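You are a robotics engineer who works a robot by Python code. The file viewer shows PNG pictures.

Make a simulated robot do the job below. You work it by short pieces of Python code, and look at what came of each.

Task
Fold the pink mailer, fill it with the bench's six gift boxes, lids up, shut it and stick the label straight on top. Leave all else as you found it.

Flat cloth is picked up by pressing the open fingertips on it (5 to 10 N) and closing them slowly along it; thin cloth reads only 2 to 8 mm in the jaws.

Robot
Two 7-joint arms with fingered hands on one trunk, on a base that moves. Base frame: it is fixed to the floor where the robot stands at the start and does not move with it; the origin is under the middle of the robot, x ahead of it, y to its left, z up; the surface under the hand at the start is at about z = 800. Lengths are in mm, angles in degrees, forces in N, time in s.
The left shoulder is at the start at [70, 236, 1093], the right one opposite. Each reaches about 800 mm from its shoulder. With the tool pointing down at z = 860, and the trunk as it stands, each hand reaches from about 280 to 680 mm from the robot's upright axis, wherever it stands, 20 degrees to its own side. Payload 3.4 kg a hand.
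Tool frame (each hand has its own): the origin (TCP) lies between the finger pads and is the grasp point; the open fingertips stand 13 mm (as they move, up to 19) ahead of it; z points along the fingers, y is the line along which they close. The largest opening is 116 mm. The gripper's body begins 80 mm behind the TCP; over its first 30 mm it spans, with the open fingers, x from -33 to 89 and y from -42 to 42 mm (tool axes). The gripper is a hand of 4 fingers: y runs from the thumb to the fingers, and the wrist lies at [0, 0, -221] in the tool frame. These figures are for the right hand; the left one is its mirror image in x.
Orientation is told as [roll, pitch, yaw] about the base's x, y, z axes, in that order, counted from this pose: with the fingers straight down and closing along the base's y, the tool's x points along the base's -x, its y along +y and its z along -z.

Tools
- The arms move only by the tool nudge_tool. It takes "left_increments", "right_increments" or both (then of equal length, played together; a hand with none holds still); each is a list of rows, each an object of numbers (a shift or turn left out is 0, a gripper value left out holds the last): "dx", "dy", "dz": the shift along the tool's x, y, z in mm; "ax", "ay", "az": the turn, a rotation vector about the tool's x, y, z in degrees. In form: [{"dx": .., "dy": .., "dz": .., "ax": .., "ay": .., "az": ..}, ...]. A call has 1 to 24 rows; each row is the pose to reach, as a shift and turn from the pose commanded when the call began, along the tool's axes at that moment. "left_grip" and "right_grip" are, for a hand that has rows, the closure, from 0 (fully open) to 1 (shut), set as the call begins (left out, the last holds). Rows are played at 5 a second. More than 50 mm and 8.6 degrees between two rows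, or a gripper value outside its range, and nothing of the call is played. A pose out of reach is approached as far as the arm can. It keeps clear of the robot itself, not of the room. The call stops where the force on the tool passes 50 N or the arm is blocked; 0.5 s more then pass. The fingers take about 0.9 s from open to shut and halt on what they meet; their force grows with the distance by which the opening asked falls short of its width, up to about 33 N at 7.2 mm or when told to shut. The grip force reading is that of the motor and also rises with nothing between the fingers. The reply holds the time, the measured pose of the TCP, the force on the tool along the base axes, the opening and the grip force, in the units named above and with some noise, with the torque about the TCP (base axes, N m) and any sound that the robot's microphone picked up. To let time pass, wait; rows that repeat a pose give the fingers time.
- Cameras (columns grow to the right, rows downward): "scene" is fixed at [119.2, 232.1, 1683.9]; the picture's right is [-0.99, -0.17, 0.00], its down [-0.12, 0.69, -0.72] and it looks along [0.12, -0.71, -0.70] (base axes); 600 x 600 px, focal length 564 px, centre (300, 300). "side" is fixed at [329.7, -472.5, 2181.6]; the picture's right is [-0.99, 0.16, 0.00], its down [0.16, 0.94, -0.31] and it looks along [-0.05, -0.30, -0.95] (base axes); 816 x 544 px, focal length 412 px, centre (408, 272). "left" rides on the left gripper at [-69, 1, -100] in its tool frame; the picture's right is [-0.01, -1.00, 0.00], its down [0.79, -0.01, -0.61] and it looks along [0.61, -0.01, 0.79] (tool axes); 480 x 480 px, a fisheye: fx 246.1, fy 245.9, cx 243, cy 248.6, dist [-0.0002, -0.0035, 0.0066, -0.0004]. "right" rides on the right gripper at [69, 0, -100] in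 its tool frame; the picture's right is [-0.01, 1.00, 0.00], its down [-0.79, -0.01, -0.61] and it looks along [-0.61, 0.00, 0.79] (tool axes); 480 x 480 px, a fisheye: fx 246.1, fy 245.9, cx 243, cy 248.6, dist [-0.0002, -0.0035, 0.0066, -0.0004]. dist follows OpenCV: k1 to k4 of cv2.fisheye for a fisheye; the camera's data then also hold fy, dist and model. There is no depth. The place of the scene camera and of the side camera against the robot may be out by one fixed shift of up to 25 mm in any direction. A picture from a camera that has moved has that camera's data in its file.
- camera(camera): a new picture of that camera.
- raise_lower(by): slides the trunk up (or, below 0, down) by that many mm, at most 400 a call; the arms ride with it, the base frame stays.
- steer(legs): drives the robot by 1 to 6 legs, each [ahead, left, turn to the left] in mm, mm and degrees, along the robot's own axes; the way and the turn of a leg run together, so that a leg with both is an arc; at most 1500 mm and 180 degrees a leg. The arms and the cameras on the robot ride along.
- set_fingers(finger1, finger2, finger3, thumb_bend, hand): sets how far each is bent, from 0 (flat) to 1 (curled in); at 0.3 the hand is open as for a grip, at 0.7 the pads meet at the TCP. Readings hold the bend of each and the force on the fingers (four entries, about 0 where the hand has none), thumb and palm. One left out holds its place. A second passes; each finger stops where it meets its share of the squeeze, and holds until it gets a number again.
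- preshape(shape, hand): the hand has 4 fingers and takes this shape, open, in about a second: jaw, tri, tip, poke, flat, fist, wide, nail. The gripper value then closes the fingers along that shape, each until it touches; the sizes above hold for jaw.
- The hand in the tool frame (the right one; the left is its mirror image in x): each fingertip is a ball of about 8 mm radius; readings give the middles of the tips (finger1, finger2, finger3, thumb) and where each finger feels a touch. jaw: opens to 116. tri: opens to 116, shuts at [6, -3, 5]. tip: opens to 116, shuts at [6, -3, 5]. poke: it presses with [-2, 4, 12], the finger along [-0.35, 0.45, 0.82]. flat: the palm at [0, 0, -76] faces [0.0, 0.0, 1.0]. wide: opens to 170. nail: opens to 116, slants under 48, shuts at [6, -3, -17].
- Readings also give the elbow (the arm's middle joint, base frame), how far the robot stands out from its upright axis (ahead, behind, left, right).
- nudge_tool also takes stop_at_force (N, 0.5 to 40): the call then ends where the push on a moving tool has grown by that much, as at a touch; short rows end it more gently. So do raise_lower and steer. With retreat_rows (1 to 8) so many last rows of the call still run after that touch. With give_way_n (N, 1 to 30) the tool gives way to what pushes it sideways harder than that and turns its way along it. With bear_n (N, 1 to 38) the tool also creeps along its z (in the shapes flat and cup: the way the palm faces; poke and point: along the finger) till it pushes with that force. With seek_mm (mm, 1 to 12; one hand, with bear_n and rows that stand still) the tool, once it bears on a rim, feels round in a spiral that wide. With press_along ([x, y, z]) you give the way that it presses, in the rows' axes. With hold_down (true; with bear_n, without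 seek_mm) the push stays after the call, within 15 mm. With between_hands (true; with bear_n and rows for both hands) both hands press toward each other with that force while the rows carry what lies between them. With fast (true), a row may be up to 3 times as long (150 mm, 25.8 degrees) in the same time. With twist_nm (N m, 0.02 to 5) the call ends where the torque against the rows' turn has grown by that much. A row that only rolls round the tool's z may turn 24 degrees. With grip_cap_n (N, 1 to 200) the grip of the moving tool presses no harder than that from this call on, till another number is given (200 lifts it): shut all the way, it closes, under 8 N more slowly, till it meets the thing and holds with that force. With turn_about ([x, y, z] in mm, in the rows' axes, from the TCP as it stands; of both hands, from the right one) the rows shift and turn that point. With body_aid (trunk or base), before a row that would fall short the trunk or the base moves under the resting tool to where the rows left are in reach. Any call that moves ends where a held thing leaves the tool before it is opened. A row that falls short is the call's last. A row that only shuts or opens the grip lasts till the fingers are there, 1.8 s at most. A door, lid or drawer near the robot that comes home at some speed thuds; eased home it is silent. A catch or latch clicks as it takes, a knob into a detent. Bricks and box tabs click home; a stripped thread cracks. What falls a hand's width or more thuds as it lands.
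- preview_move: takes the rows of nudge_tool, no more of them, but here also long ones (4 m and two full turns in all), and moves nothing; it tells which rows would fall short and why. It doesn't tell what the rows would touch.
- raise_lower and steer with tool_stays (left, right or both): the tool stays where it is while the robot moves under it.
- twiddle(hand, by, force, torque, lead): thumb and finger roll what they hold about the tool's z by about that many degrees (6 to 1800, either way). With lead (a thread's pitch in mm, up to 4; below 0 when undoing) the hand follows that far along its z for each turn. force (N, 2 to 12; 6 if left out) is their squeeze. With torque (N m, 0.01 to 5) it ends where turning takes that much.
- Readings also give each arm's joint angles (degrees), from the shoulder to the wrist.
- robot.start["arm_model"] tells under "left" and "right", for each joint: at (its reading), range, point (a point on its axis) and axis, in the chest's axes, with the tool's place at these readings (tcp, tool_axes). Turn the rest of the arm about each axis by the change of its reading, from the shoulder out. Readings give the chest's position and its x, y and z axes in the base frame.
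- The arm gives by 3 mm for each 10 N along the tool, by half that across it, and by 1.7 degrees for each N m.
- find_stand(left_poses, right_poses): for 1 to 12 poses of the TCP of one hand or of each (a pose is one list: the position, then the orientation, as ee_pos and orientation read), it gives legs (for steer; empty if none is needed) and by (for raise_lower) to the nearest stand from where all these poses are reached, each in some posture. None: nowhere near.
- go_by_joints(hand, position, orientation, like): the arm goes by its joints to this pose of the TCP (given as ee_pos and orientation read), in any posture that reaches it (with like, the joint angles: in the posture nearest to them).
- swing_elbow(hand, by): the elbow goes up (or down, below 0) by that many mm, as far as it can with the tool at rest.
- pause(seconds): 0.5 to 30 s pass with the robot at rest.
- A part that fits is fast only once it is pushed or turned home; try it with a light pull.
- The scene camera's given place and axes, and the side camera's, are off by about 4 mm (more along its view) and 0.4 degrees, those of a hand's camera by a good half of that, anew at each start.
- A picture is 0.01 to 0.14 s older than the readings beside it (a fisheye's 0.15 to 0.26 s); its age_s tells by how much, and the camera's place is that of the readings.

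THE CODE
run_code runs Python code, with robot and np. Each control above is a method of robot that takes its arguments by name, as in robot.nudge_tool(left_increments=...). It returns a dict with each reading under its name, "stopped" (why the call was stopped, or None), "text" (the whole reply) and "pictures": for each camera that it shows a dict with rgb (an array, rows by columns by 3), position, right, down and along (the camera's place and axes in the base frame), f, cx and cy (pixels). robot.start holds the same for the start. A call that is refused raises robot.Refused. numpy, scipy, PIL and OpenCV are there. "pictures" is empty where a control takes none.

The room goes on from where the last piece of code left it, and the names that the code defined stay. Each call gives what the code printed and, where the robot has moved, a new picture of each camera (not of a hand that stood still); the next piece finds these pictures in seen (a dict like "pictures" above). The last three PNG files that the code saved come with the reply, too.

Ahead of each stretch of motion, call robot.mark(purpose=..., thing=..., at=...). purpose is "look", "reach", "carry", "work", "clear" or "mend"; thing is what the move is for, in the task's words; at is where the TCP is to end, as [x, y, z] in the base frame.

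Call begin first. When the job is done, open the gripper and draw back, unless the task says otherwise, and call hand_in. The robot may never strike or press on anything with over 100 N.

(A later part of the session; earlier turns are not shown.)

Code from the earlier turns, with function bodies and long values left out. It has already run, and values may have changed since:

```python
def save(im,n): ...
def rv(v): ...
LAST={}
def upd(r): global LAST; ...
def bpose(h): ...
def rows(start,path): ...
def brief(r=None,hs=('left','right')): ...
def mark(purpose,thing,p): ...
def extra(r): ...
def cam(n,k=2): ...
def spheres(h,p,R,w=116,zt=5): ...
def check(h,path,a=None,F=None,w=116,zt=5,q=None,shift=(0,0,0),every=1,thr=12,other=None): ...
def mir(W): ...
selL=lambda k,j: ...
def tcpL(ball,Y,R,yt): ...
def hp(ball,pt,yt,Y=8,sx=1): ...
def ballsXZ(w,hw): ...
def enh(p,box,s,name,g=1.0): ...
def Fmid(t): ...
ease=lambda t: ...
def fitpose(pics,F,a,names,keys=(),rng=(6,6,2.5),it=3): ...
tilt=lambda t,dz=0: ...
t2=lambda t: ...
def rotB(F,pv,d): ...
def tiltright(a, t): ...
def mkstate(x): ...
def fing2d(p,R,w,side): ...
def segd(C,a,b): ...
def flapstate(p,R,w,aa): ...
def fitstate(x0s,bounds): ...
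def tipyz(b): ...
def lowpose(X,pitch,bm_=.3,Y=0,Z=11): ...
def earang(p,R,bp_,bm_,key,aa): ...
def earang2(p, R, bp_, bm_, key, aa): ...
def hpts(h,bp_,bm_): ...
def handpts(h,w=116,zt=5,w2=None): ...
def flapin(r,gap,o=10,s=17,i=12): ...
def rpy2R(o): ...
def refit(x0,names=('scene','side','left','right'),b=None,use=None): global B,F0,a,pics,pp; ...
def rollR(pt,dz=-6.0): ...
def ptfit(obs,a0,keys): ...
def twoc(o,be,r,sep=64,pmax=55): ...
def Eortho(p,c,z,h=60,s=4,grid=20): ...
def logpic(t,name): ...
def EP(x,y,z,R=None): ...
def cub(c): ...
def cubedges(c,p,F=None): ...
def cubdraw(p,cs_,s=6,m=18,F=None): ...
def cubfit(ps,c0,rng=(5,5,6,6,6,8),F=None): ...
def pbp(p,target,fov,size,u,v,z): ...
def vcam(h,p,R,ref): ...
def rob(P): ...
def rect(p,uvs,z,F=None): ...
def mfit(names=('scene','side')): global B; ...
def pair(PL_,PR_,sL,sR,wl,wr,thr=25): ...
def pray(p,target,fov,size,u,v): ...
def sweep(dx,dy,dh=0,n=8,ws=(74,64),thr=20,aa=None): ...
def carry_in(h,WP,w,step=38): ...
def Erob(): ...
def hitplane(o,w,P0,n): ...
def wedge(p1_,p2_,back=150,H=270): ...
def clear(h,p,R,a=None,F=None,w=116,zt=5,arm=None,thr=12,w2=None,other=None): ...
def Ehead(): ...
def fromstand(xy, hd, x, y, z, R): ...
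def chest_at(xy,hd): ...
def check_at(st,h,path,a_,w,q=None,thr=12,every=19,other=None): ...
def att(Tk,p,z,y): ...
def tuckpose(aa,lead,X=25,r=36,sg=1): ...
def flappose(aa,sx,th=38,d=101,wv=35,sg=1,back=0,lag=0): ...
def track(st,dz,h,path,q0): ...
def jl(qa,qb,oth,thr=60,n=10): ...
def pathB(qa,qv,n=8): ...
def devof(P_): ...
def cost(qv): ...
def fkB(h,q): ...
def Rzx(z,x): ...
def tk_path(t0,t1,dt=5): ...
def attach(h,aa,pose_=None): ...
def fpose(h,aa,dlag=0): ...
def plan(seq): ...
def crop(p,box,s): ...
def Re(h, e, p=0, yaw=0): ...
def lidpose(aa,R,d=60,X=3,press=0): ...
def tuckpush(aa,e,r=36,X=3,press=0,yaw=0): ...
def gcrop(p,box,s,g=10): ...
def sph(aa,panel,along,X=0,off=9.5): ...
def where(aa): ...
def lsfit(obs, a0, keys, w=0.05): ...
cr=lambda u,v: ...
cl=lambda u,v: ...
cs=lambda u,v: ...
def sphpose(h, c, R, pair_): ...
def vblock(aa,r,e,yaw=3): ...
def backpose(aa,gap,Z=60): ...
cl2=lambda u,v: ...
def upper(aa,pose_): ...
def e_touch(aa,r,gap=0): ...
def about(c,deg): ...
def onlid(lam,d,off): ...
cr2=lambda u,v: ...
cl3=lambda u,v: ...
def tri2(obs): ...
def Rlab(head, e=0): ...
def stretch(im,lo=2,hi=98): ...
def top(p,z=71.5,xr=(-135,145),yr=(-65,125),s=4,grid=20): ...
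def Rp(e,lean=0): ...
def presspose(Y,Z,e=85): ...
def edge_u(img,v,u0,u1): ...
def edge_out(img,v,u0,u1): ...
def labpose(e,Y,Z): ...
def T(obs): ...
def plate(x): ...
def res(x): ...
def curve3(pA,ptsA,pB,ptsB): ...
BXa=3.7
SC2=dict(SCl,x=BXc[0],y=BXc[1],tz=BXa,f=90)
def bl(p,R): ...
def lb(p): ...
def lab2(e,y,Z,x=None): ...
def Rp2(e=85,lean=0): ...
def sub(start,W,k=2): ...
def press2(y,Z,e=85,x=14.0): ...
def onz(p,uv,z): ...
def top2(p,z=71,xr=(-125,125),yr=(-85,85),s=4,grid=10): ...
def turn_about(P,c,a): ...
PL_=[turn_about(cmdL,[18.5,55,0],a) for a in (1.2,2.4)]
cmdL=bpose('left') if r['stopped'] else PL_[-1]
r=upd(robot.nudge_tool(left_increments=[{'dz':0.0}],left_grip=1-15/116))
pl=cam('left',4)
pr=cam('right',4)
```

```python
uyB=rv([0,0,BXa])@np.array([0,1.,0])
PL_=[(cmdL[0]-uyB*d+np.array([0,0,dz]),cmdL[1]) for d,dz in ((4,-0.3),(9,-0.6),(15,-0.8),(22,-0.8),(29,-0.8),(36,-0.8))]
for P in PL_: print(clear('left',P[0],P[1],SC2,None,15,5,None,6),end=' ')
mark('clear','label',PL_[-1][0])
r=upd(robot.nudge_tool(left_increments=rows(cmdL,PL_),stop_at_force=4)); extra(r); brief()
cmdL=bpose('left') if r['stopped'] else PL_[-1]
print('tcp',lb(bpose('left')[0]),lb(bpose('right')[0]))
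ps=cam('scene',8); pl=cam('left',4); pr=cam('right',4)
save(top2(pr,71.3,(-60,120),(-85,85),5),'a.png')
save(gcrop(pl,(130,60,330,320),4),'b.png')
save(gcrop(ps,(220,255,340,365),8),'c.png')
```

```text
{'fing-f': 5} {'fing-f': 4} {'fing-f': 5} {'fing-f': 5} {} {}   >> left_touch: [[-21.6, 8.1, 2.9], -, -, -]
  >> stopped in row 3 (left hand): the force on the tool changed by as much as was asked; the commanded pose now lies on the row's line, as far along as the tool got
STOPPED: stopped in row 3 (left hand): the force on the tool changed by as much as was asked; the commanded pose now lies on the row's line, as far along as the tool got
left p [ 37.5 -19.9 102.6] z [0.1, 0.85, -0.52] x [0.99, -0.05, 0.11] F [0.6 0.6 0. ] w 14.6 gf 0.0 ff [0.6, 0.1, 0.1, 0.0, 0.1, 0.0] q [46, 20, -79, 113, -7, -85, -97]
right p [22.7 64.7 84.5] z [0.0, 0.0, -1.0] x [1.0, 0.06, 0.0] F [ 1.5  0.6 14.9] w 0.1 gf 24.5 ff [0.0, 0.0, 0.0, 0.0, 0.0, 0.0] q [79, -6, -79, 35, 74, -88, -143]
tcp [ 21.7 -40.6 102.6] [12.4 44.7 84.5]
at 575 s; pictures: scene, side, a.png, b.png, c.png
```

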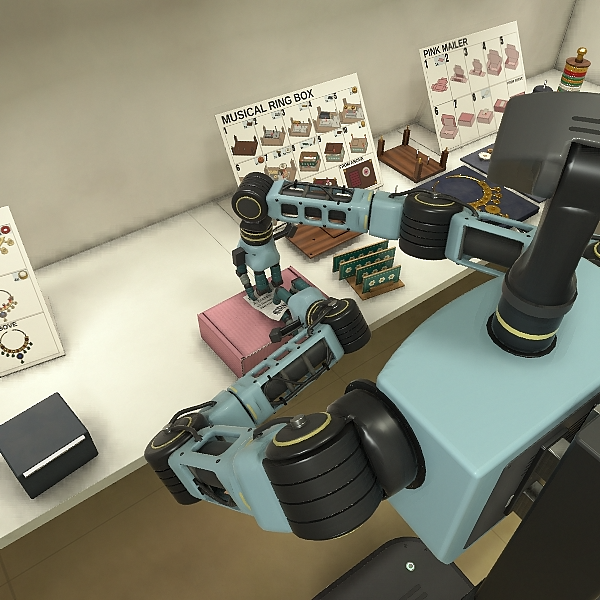

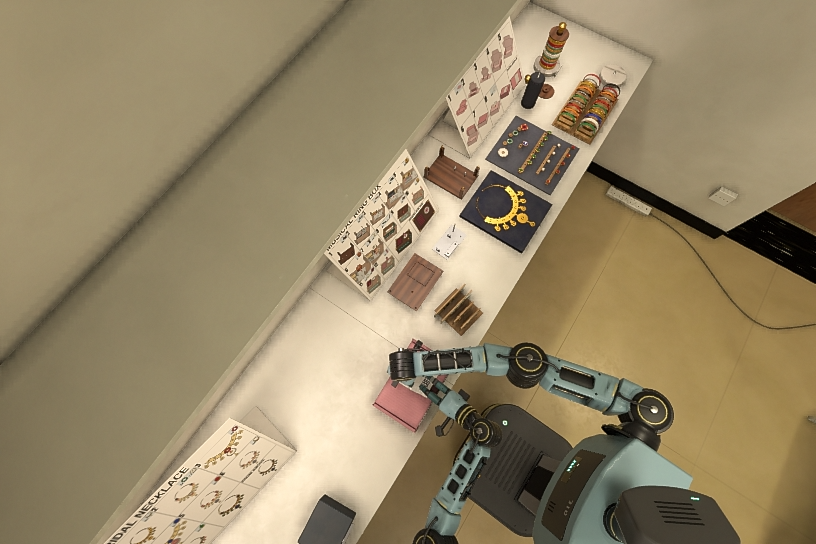

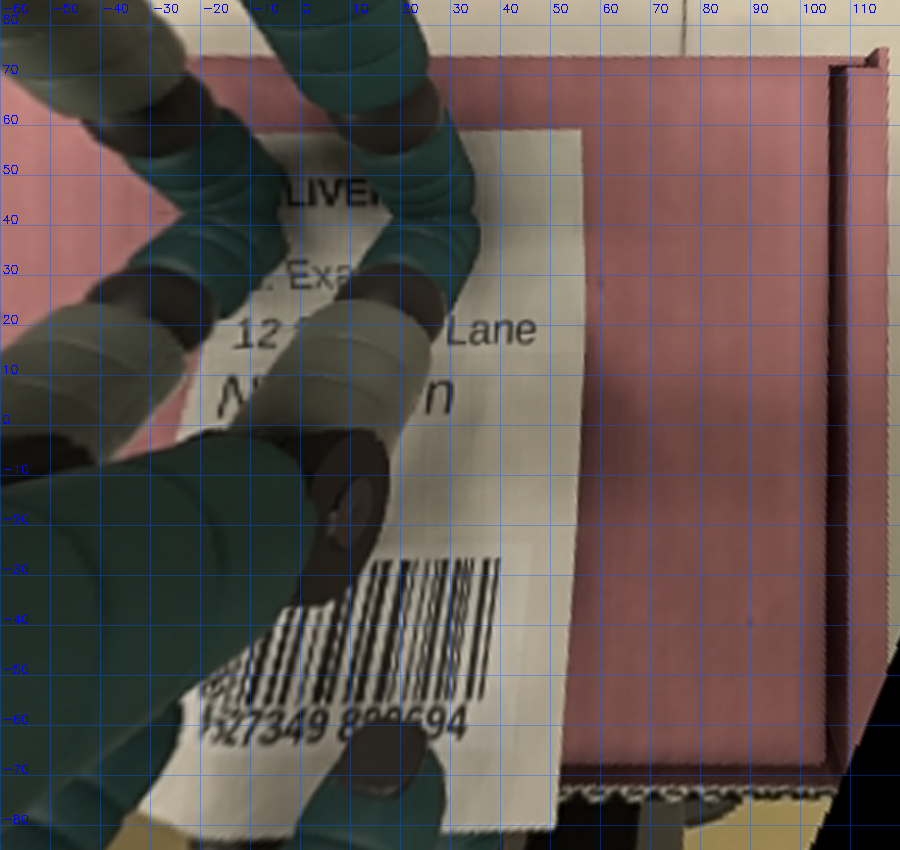

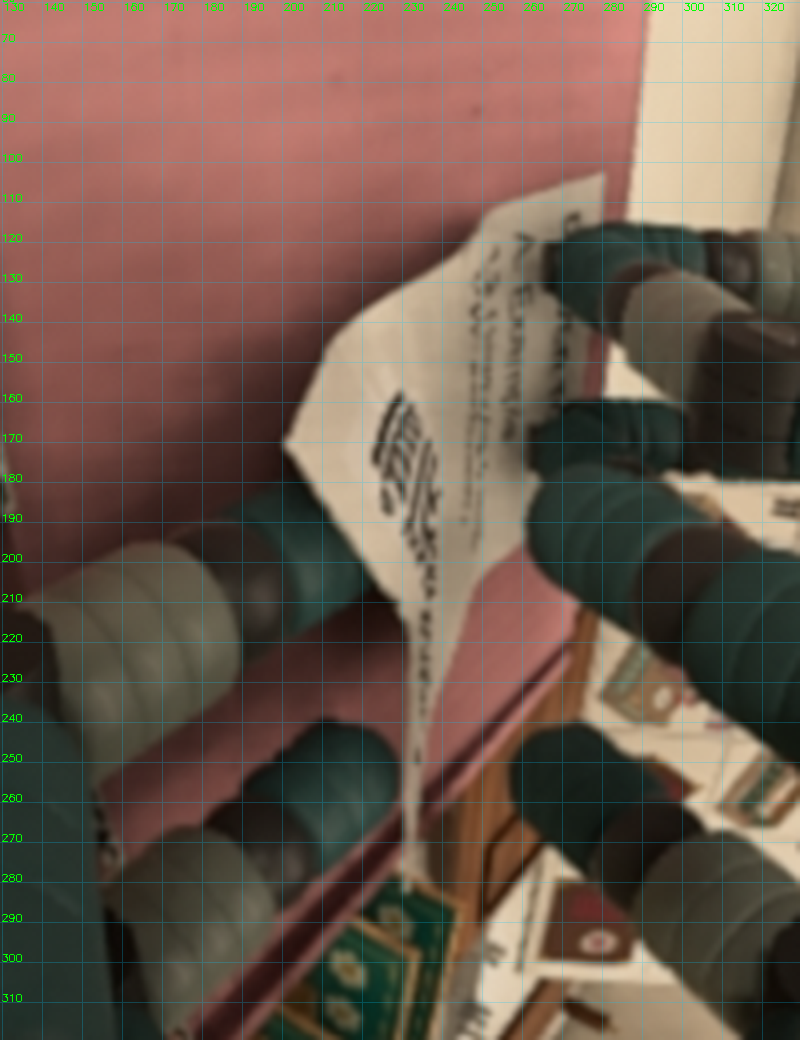

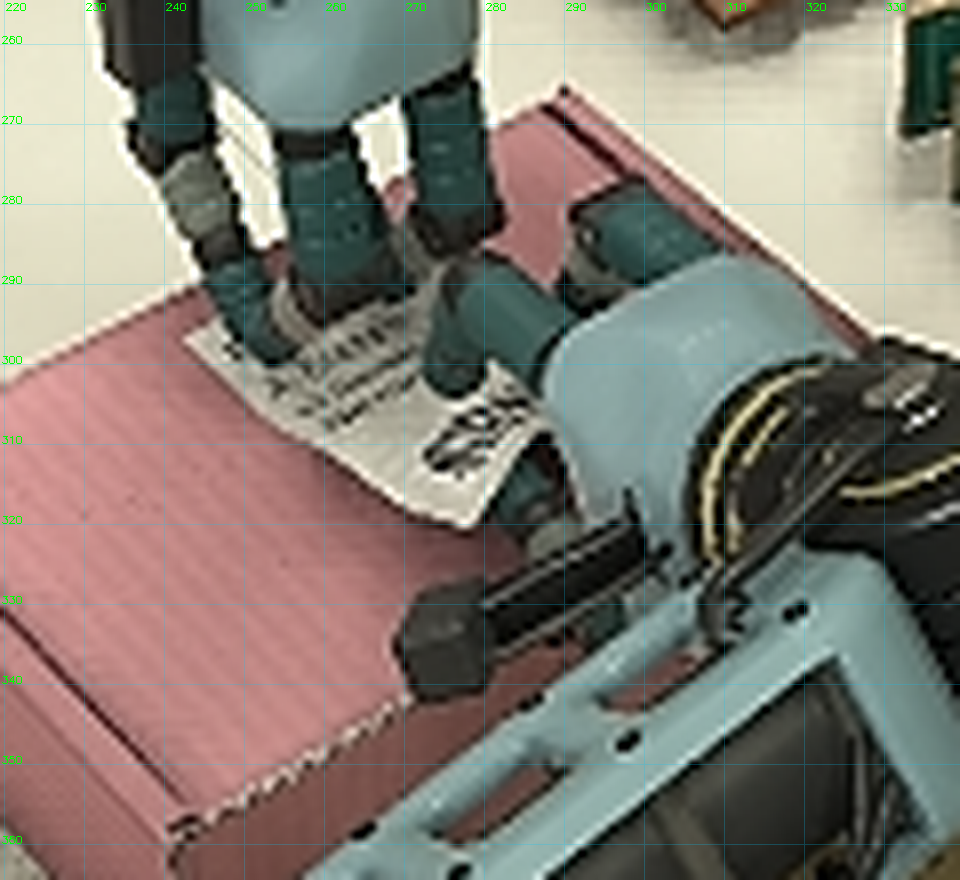

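```python
mark('work','label',bpose('right')[0])
r=upd(robot.nudge_tool(right_increments=[{'dz':0.0}]*5,bear_n=24,hold_down=True)); extra(r); brief(hs=('right',))
cmdL=bpose('left')
PL_=[(cmdL[0]-uyB*d+np.array([0,0,-0.15*d]),cmdL[1]) for d in np.arange(1,9)*1.25]
mark('clear','label',PL_[-1][0])
r=upd(robot.nudge_tool(left_increments=rows(cmdL,PL_),stop_at_force=9)); extra(r); brief()
cmdL=bpose('left') if r['stopped'] else PL_[-1]
print(LAST['left_fingertips'])
print('tcp',lb(bpose('left')[0]),lb(bpose('right')[0]))
ps=cam('scene',8); pl=cam('left',4); pr=cam('right',4)
save(top2(pr,71.3,(-60,120),(-85,85),5),'a.png')
save(gcrop(pl,(130,60,330,320),4),'b.png')
save(gcrop(ps,(220,255,340,365),8),'c.png')
```

```text
>> left_touch: [[-22.0, 8.3, 3.7], -, -, -]
right p [22.6 64.4 84.3] z [0.0, 0.0, -1.0] x [1.0, 0.06, 0.0] F [ 1.7  1.3 23.9] w 0.1 gf 24.9 ff [0.0, 0.0, 0.0, 0.0, 0.0, 0.1] q [79, -6, -79, 34, 74, -88, -144]
left p [ 37.  -29.5 101.7] z [0.1, 0.85, -0.52] x [0.99, -0.05, 0.11] F [-0.9 -0.6  0.3] w 14.4 gf 0.0 ff [0.0, 0.1, 0.0, 0.0, 0.0, 0.0] q [46, 20, -80, 114, -8, -86, -97]
right p [22.6 64.3 84.3] z [0.0, 0.0, -1.0] x [1.0, 0.06, 0.0] F [ 1.3  0.8 23.7] w 0.1 gf 24.9 ff [0.0, 0.1, 0.1, 0.0, 0.0, 0.0] q [79, -6, -79, 34, 74, -88, -144]
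[[-18.7, 15.7, 5.6], [19.3, 15.5, 4.6], [18.6, -14.9, 4.8], [-18.6, -15.3, 5.2]]
tcp [ 20.6 -50.3 101.7] [12.2 44.3 84.3]
at 579 s; pictures: scene, left, side, a.png, b.png, c.png
```

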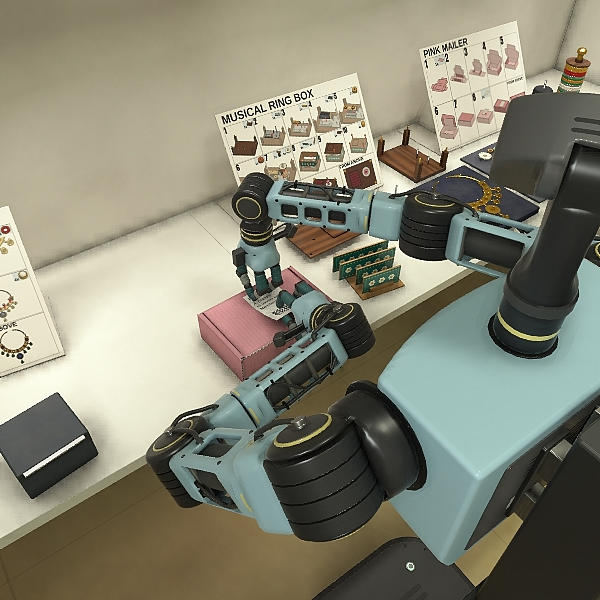

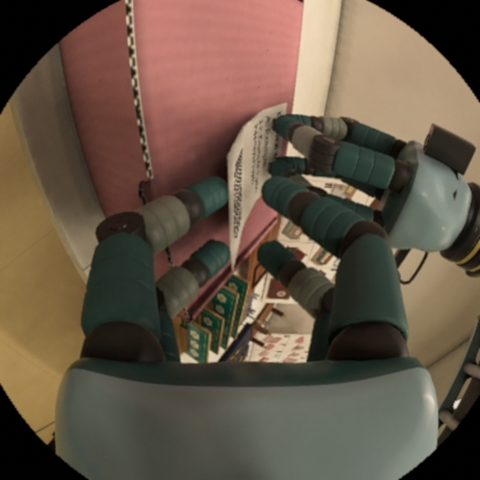

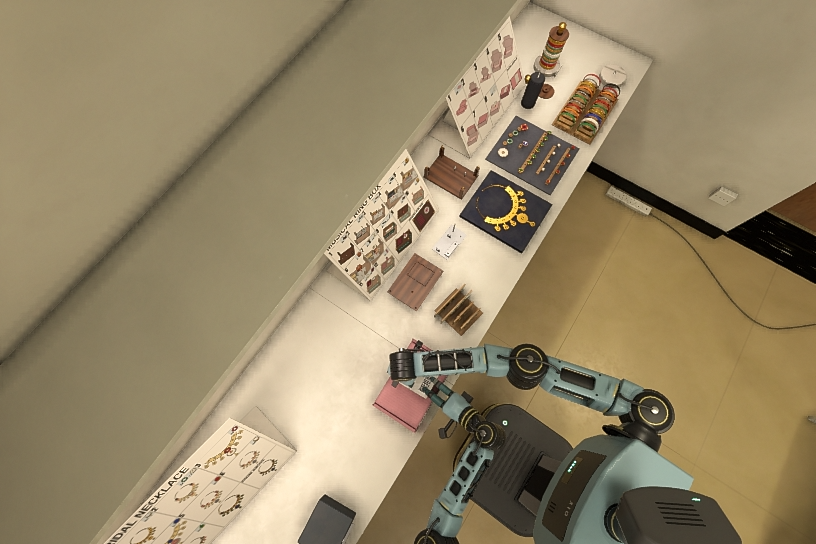

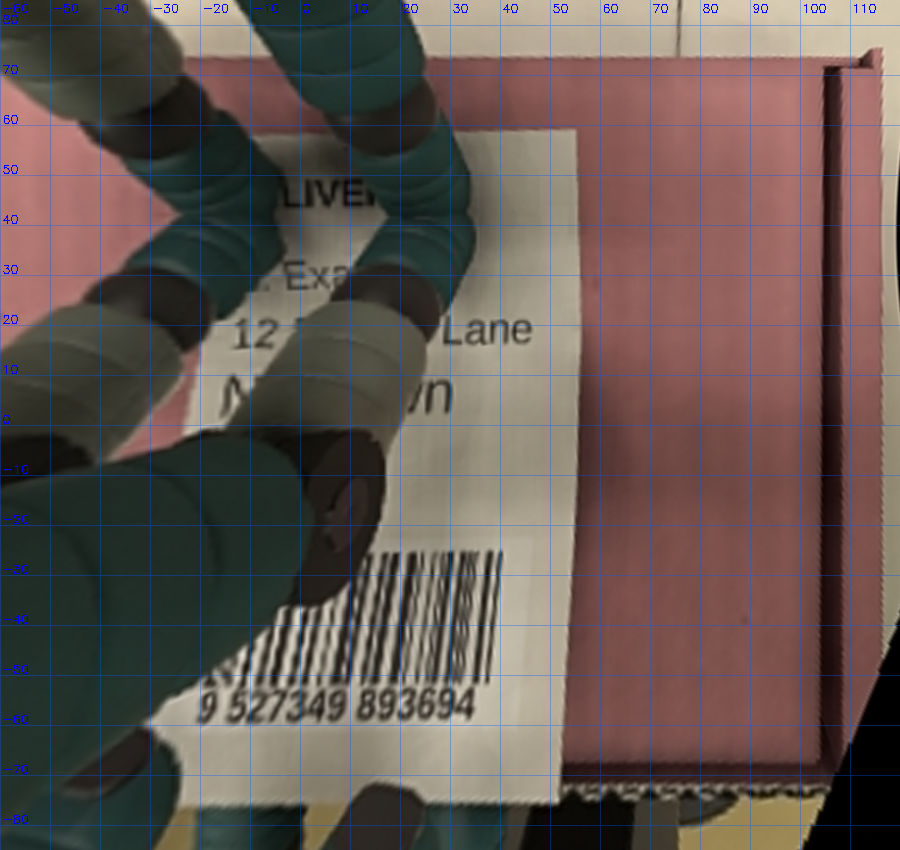

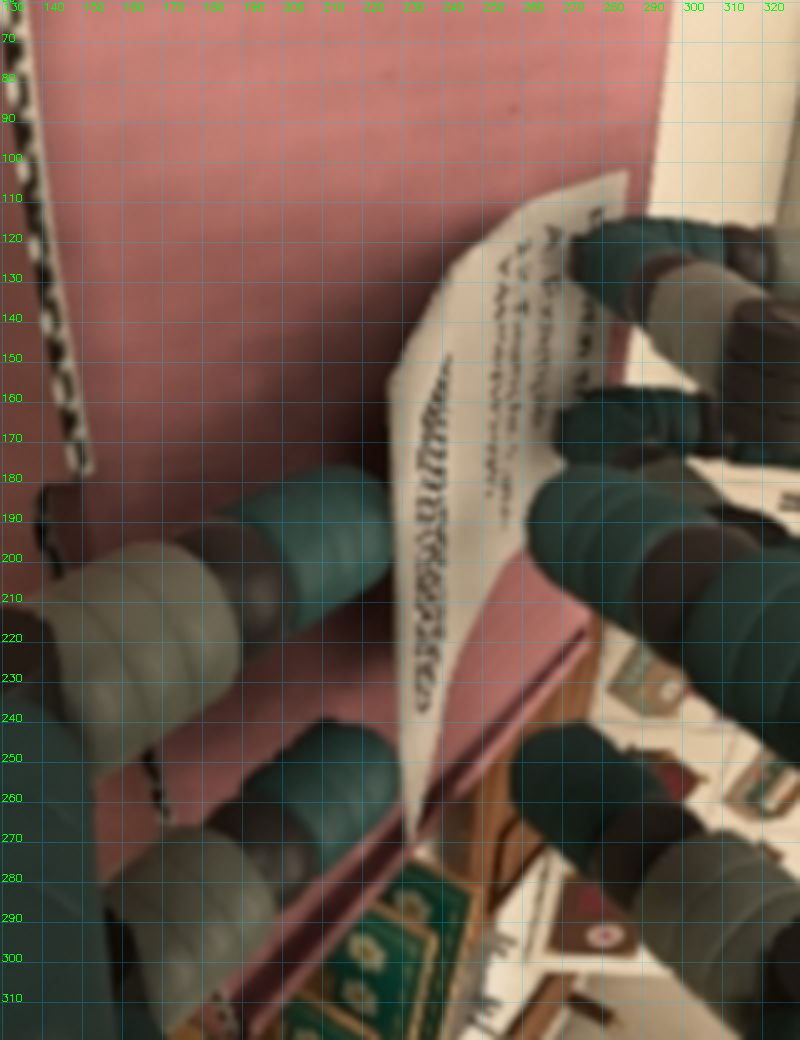

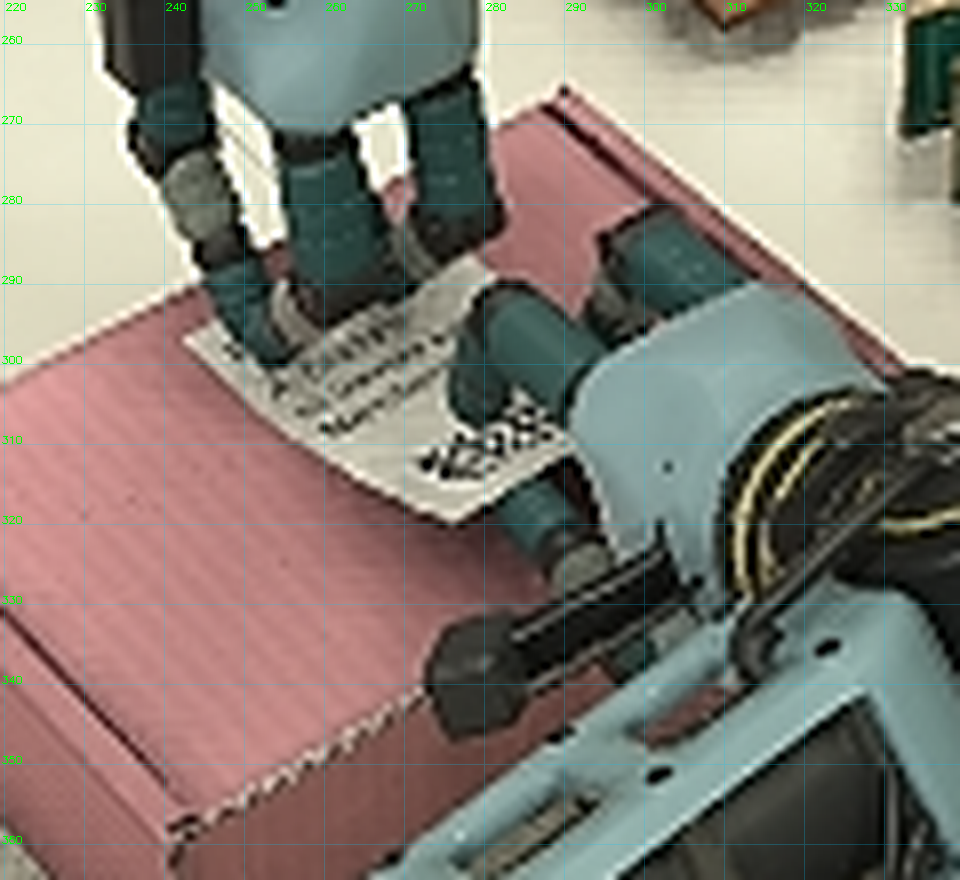

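```python
PL_=[(cmdL[0]-uyB*d+np.array([dx,0,dz]),cmdL[1]) for d,dx,dz in ((5,0,0),(11,0,0.3),(17,-0.5,1.2),(23,-2,3))]
for P in PL_: print(clear('left',P[0],P[1],SC2,None,15,5,None,6),end=' ')
mark('clear','label',PL_[-1][0])
r=upd(robot.nudge_tool(left_increments=rows(cmdL,PL_),stop_at_force=5)); extra(r); brief()
cmdL=bpose('left') if r['stopped'] else PL_[-1]
print('tcp',lb(bpose('left')[0]),lb(bpose('right')[0]))
ps=cam('scene',8); pl=cam('left',4); pr=cam('right',4)
save(top2(pr,70.3,(-60,120),(-85,85),5),'a.png')
save(gcrop(pl,(130,60,330,320),4),'b.png')
save(gcrop(ps,(220,255,340,365),8),'c.png')
```

```text
{'fing-f': 4} {'fing-f': 4} {} {} left p [ 38.1 -51.9 104.6] z [0.1, 0.85, -0.52] x [0.99, -0.05, 0.11] F [ 0.   0.1 -0.8] w 14.4 gf 0.1 ff [0.1, 0.0, 0.0, 0.0, 0.0, 0.0] q [44, 20, -81, 118, -10, -90, -96]
right p [22.6 64.3 84.3] z [0.0, 0.0, -1.0] x [1.0, 0.06, 0.0] F [ 1.6 -0.1 25.2] w 0.1 gf 25.4 ff [0.1, 0.0, 0.0, 0.1, 0.0, 0.0] q [79, -6, -79, 34, 74, -88, -144]
tcp [ 20.3 -72.7 104.6] [12.2 44.3 84.3]
at 580 s; pictures: scene, left, side, a.png, b.png, c.png
```

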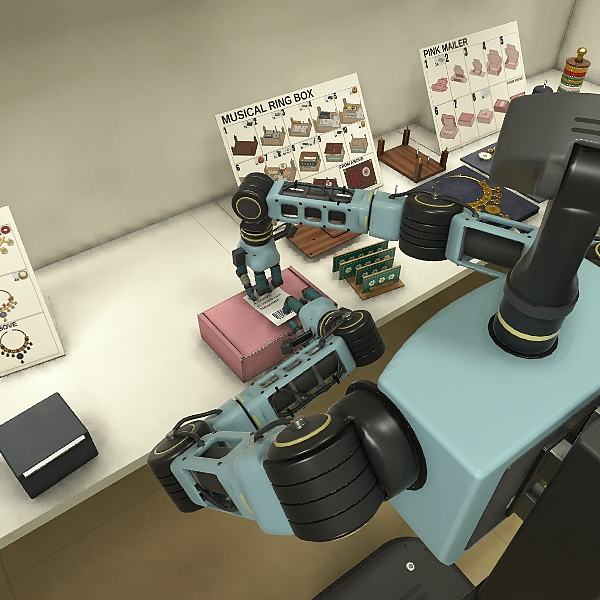

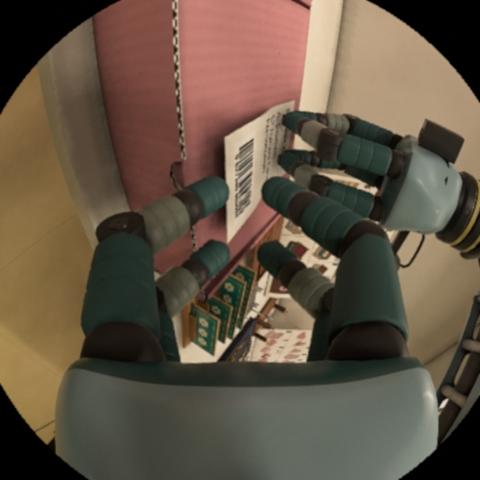

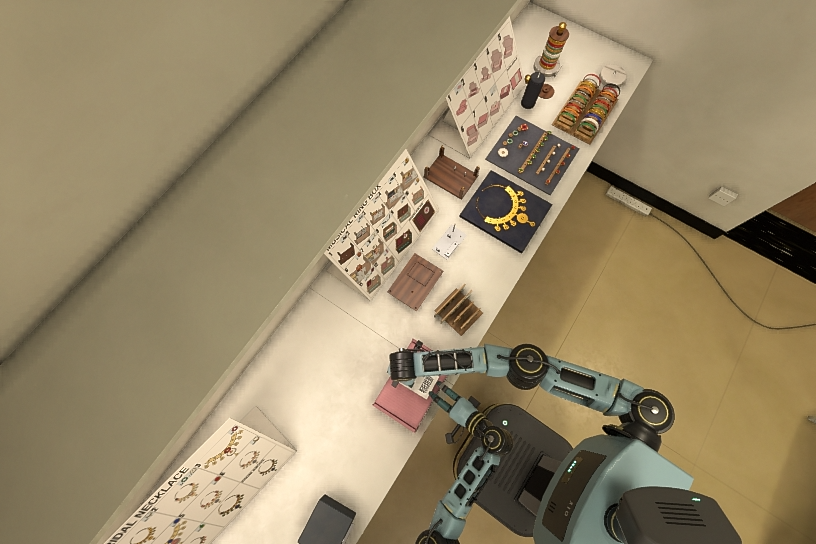

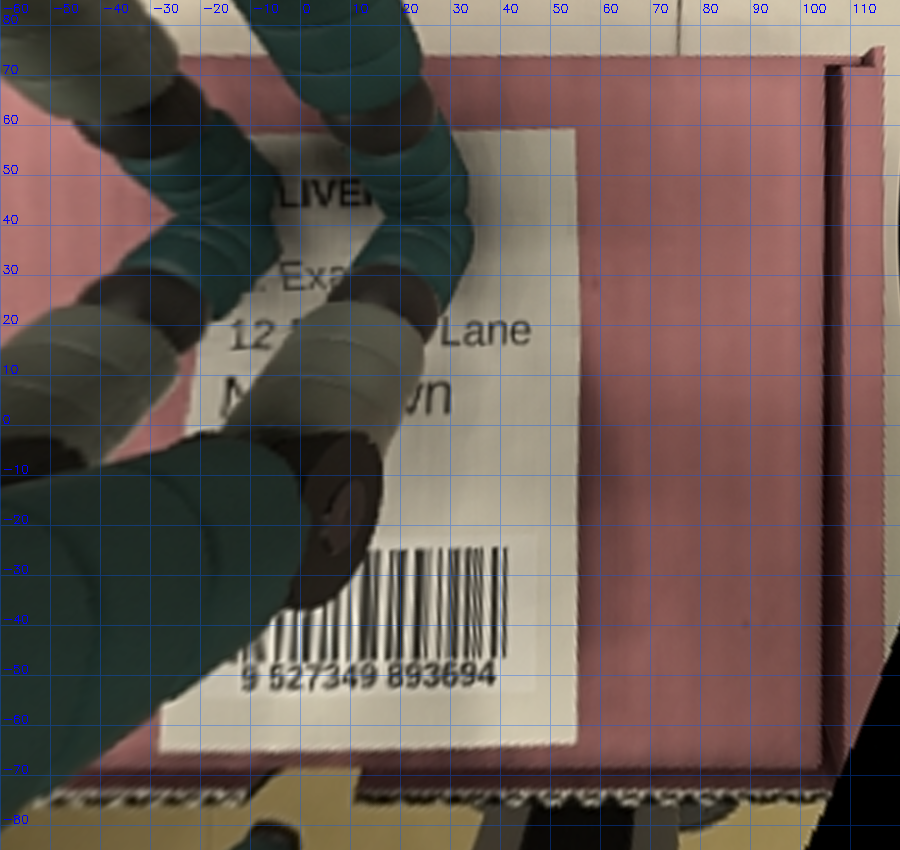

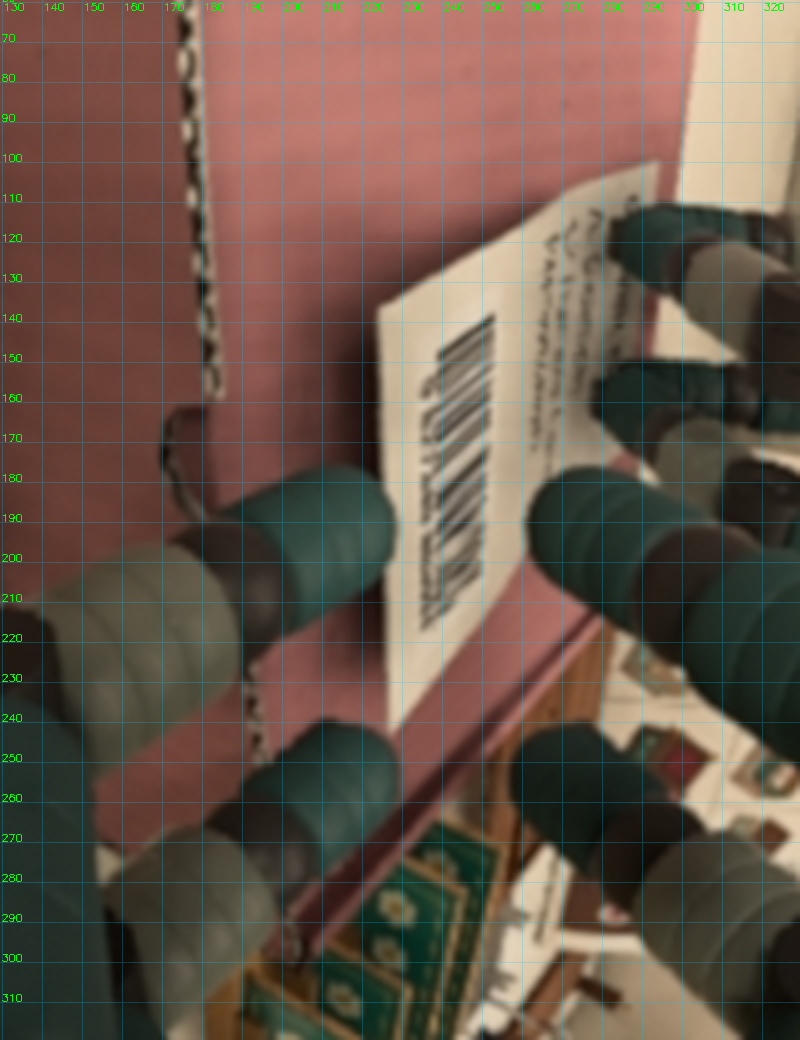

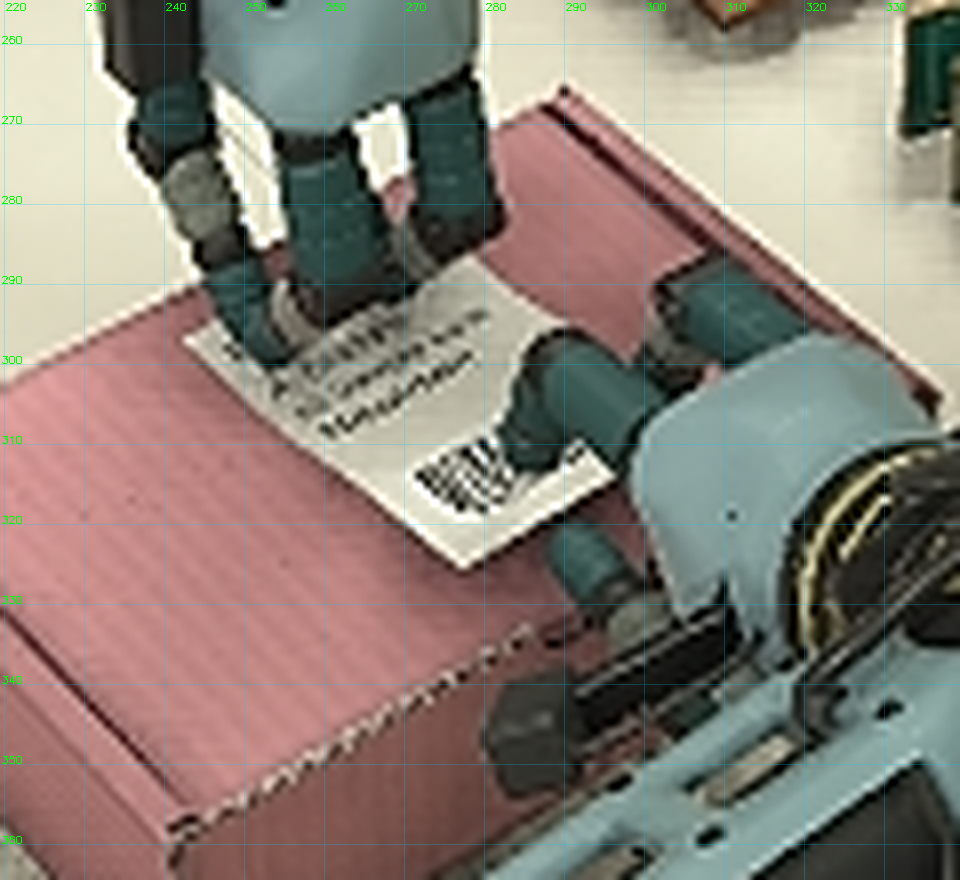

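```python
def hold2(x,y,Z,e,h): return bl([x,y,Z],Rlab(h,e))
hL=hold2(-72,-36,90,50,-12)
WL=[hold2(-5,-78,110,35,-7),hold2(-42,-70,112,41,-9),hold2(-67,-50,104,47,-11),hL]
PL_=sub(cmdL,WL)
check('left',PL_,SC2,w=0,thr=10,every=2)
print(lb(hL[0]+hL[1]@np.array([19,4.5,4.5])),lb(hL[0]+hL[1]@np.array([-19,4.5,4.5])))
hLd=hold2(-72,-36,83,50,-12)
for x,y in ((12,44),(7,20),(7,-10),(7,-30),(7,-48),(28,-48)):
    Q=press2(y,79,90,x); W2,r2=spheres('right',Q[0],Q[1],0); W1,r1=spheres('left',hLd[0],hLd[1],0)
    D=np.linalg.norm(W1[:,None]-W2[None],axis=2)-r1[:,None]-r2[None]; i,j=np.unravel_index(D.argmin(),D.shape)
    print(x,y,round(D.min()),handpts('left',0)[0][i],handpts('right',0)[0][j]); check('right',[Q],SC2,w=0,thr=-5)
```

```text
0 [ 25. -56. 107.] [45, 21, -80, 119, -7, -93, -99]  {}
2 [ -5. -56. 111.] [46, 26, -77, 123, 1, -94, -104]  {}
4 [-37. -44. 108.] [47, 33, -71, 125, 12, -89, -110]  {}
6 [-53. -28.  97.] [48, 35, -68, 121, 20, -85, -114]  {}
7 [-56. -21.  90.] [48, 36, -68, 119, 22, -84, -116]  {'fing-f': 8, 'fing-lid': 8, 'tip-lid': 5}
[-53.5 -40.5  83.7] [-90.7 -32.6  83.7]
12 44 40 fing knuck
0 [22. 64. 84.] [79, -7, -79, 32, 74, -88, -145]  {}
7 20 23 fing knuck
0 [19. 40. 84.] [78, 0, -79, 49, 74, -90, -137]  {}
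7 -10 20 knuck knuck
0 [21. 10. 84.] [76, 6, -79, 63, 73, -92, -129]  {}
7 -30 24 knuck knuck
0 [ 22. -10.  84.] [75, 10, -79, 71, 73, -92, -125]  {}
7 -48 21 body body
0 [ 23. -28.  84.] [74, 12, -79, 77, 73, -93, -121]  {}
28 -48 36 body plug
0 [ 44. -27.  84.] [74, 16, -79, 80, 74, -93, -122]  {}
at 580 s; pictures: none, as the robot has not moved
```

```python
hL=hold2(-72,-36,88,50,-12); WL[-1]=hL; PL_=sub(cmdL,WL)
mark('reach','pink mailer',hL[0])
r=upd(robot.nudge_tool(left_increments=rows(cmdL,PL_),left_grip=1.0)); extra(r)
assert not r['stopped']
cmdL=hL
dn=[round(float(v),3) for v in hL[1].T@np.array([0,0,-1.])]
mark('work','pink mailer',hL[0]-[0,0,4])
r=upd(robot.nudge_tool(left_increments=[{'dz':0.0}]*6,bear_n=10,press_along=dn,hold_down=True)); extra(r); brief()
print('tcp',lb(bpose('left')[0]),lb(bpose('right')[0]))
ps=cam('scene',8); pl=cam('left',2); pr=cam('right',4)
save(top2(pr,70.3,(-60,120),(-85,85),5),'a.png')
```

```text
left p [-57.5 -20.3  81.2] z [0.09, 0.64, -0.76] x [0.99, -0.14, -0.01] F [-1.6  0.8 10.2] w 0.1 gf 15.5 ff [0.0, 0.0, 0.1, 0.0, 0.0, 0.1] q [47, 36, -69, 119, 21, -82, -115]
right p [23.1 63.7 83.8] z [-0.0, 0.0, -1.0] x [1.0, 0.06, 0.0] F [ 2.8  1.8 23.8] w 0.1 gf 24.6 ff [0.1, 0.1, 0.0, 0.1, 0.1, 0.0] q [79, -6, -79, 34, 74, -88, -144]
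tcp [-73.1 -34.9  81.2] [12.8 43.7 83.8]
at 585 s; pictures: scene, left, side, a.png
```

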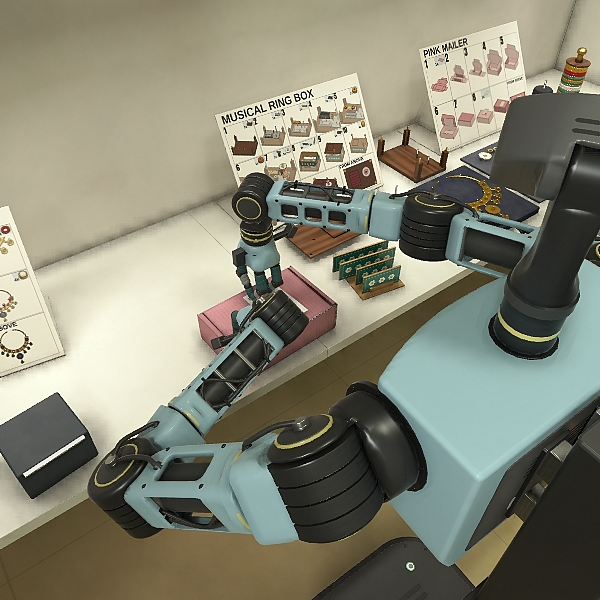

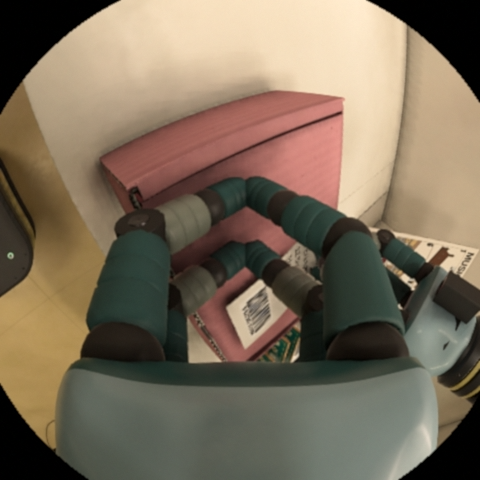

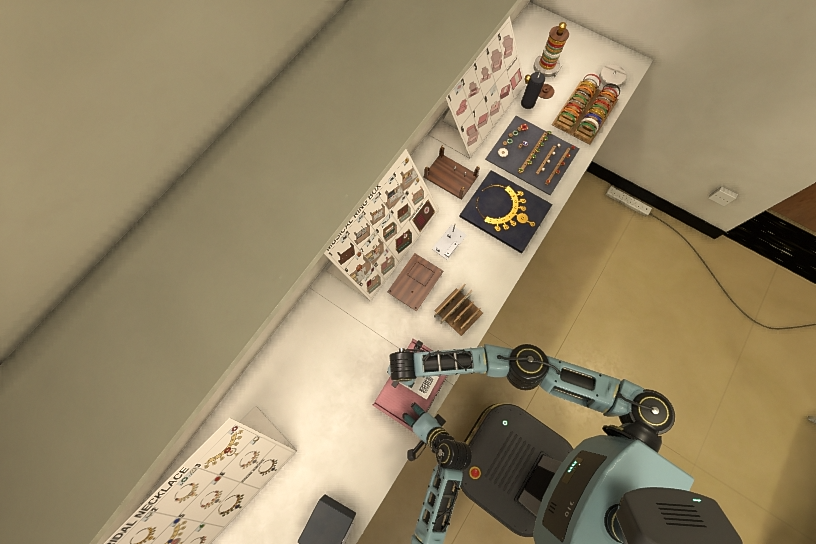

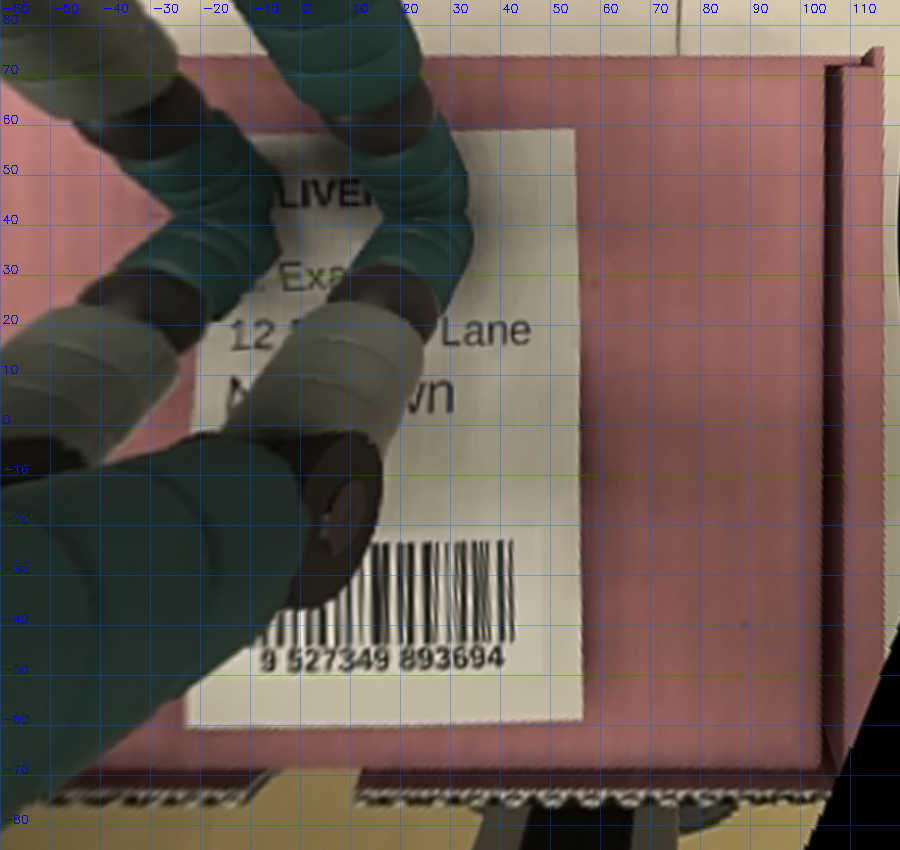

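```python
mark('work','label',press2(30,79,90,9)[0])
r=upd(robot.nudge_tool(right_increments=[{'dz':0.0},{'dz':0.0},{'dy':3,'dx':-0.8},{'dy':8,'dx':-2},{'dy':13,'dx':-3.3}],bear_n=9)); extra(r); brief()
print('tcp',lb(bpose('left')[0]),lb(bpose('right')[0]))
ps=cam('scene',8); pr=cam('right',4)
save(top2(pr,70.3,(-60,120),(-85,85),5),'a.png')
```

```text
left p [-57.5 -20.1  81.2] z [0.09, 0.64, -0.76] x [0.99, -0.14, -0.0] F [-1.8 -3.5 10.6] w 0.1 gf 15.1 ff [0.0, 0.0, 0.1, 0.0, 0.0, 0.0] q [47, 36, -69, 119, 21, -82, -115]
right p [20.  52.  84.3] z [-0.0, 0.0, -1.0] x [1.0, 0.06, 0.0] F [1.  3.1 7.6] w 0.1 gf 24.8 ff [0.0, 0.0, 0.2, 0.0, 0.0, 0.0] q [78, -2, -79, 44, 73, -89, -139]
tcp [-73.1 -34.8  81.2] [ 8.9 32.1 84.3]
at 586 s; pictures: scene, right, side, a.png
```

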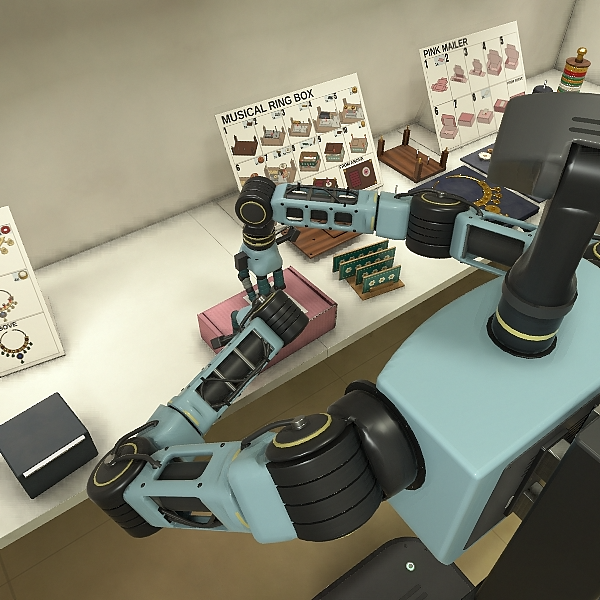

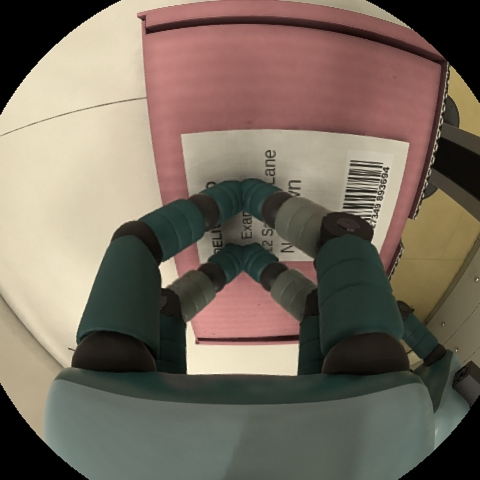

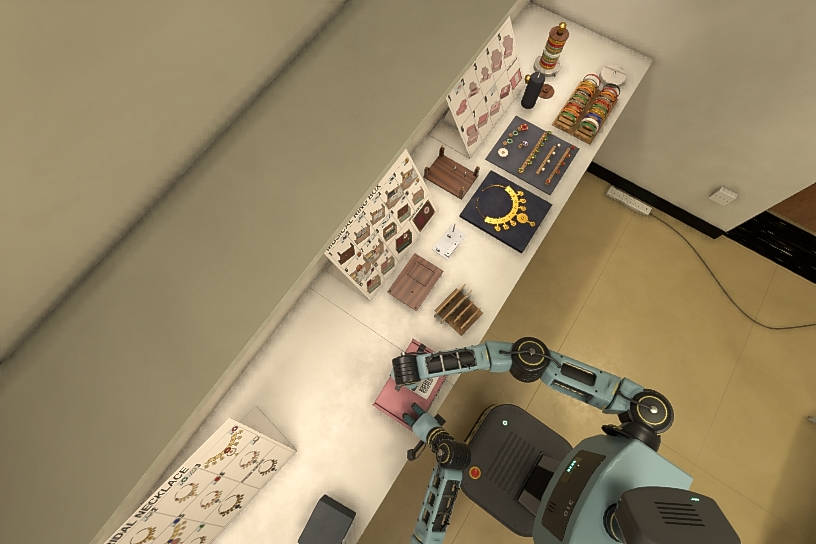

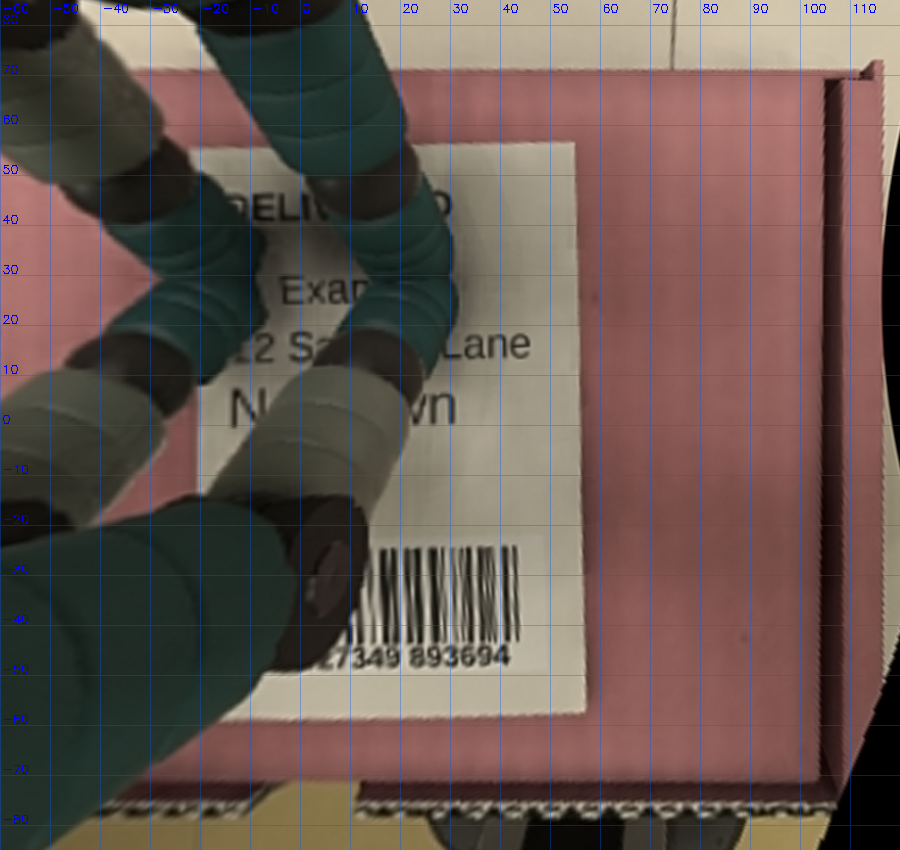

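```python
mark('work','label',press2(-4,79,90,7.5)[0])
r=upd(robot.nudge_tool(right_increments=[{'dy':d,'dx':-1.5*d/36} for d in (5,12,20,28,36)],bear_n=8)); extra(r); brief()
print('tcp',lb(bpose('left')[0]),lb(bpose('right')[0]))
ps=cam('scene',8); pr=cam('right',4)
save(top2(pr,70.3,(-60,120),(-95,85),5),'a.png')
```

```text
left p [-57.5 -20.1  81.2] z [0.09, 0.64, -0.76] x [0.99, -0.14, -0.0] F [-1.6 -3.1 10.2] w 0.1 gf 14.8 ff [0.1, 0.0, 0.0, 0.0, 0.0, 0.0] q [47, 36, -69, 119, 21, -82, -115]
right p [21.1 14.5 82.8] z [-0.0, 0.0, -1.0] x [1.0, 0.06, -0.0] F [-0.2  1.9  6.1] w 0.1 gf 24.5 ff [0.0, 0.0, 0.1, 0.0, 0.1, 0.0] q [76, 6, -79, 62, 72, -92, -129]
tcp [-73.1 -34.8  81.2] [ 7.6 -5.3 82.8]
at 588 s; pictures: scene, right, side, a.png
```

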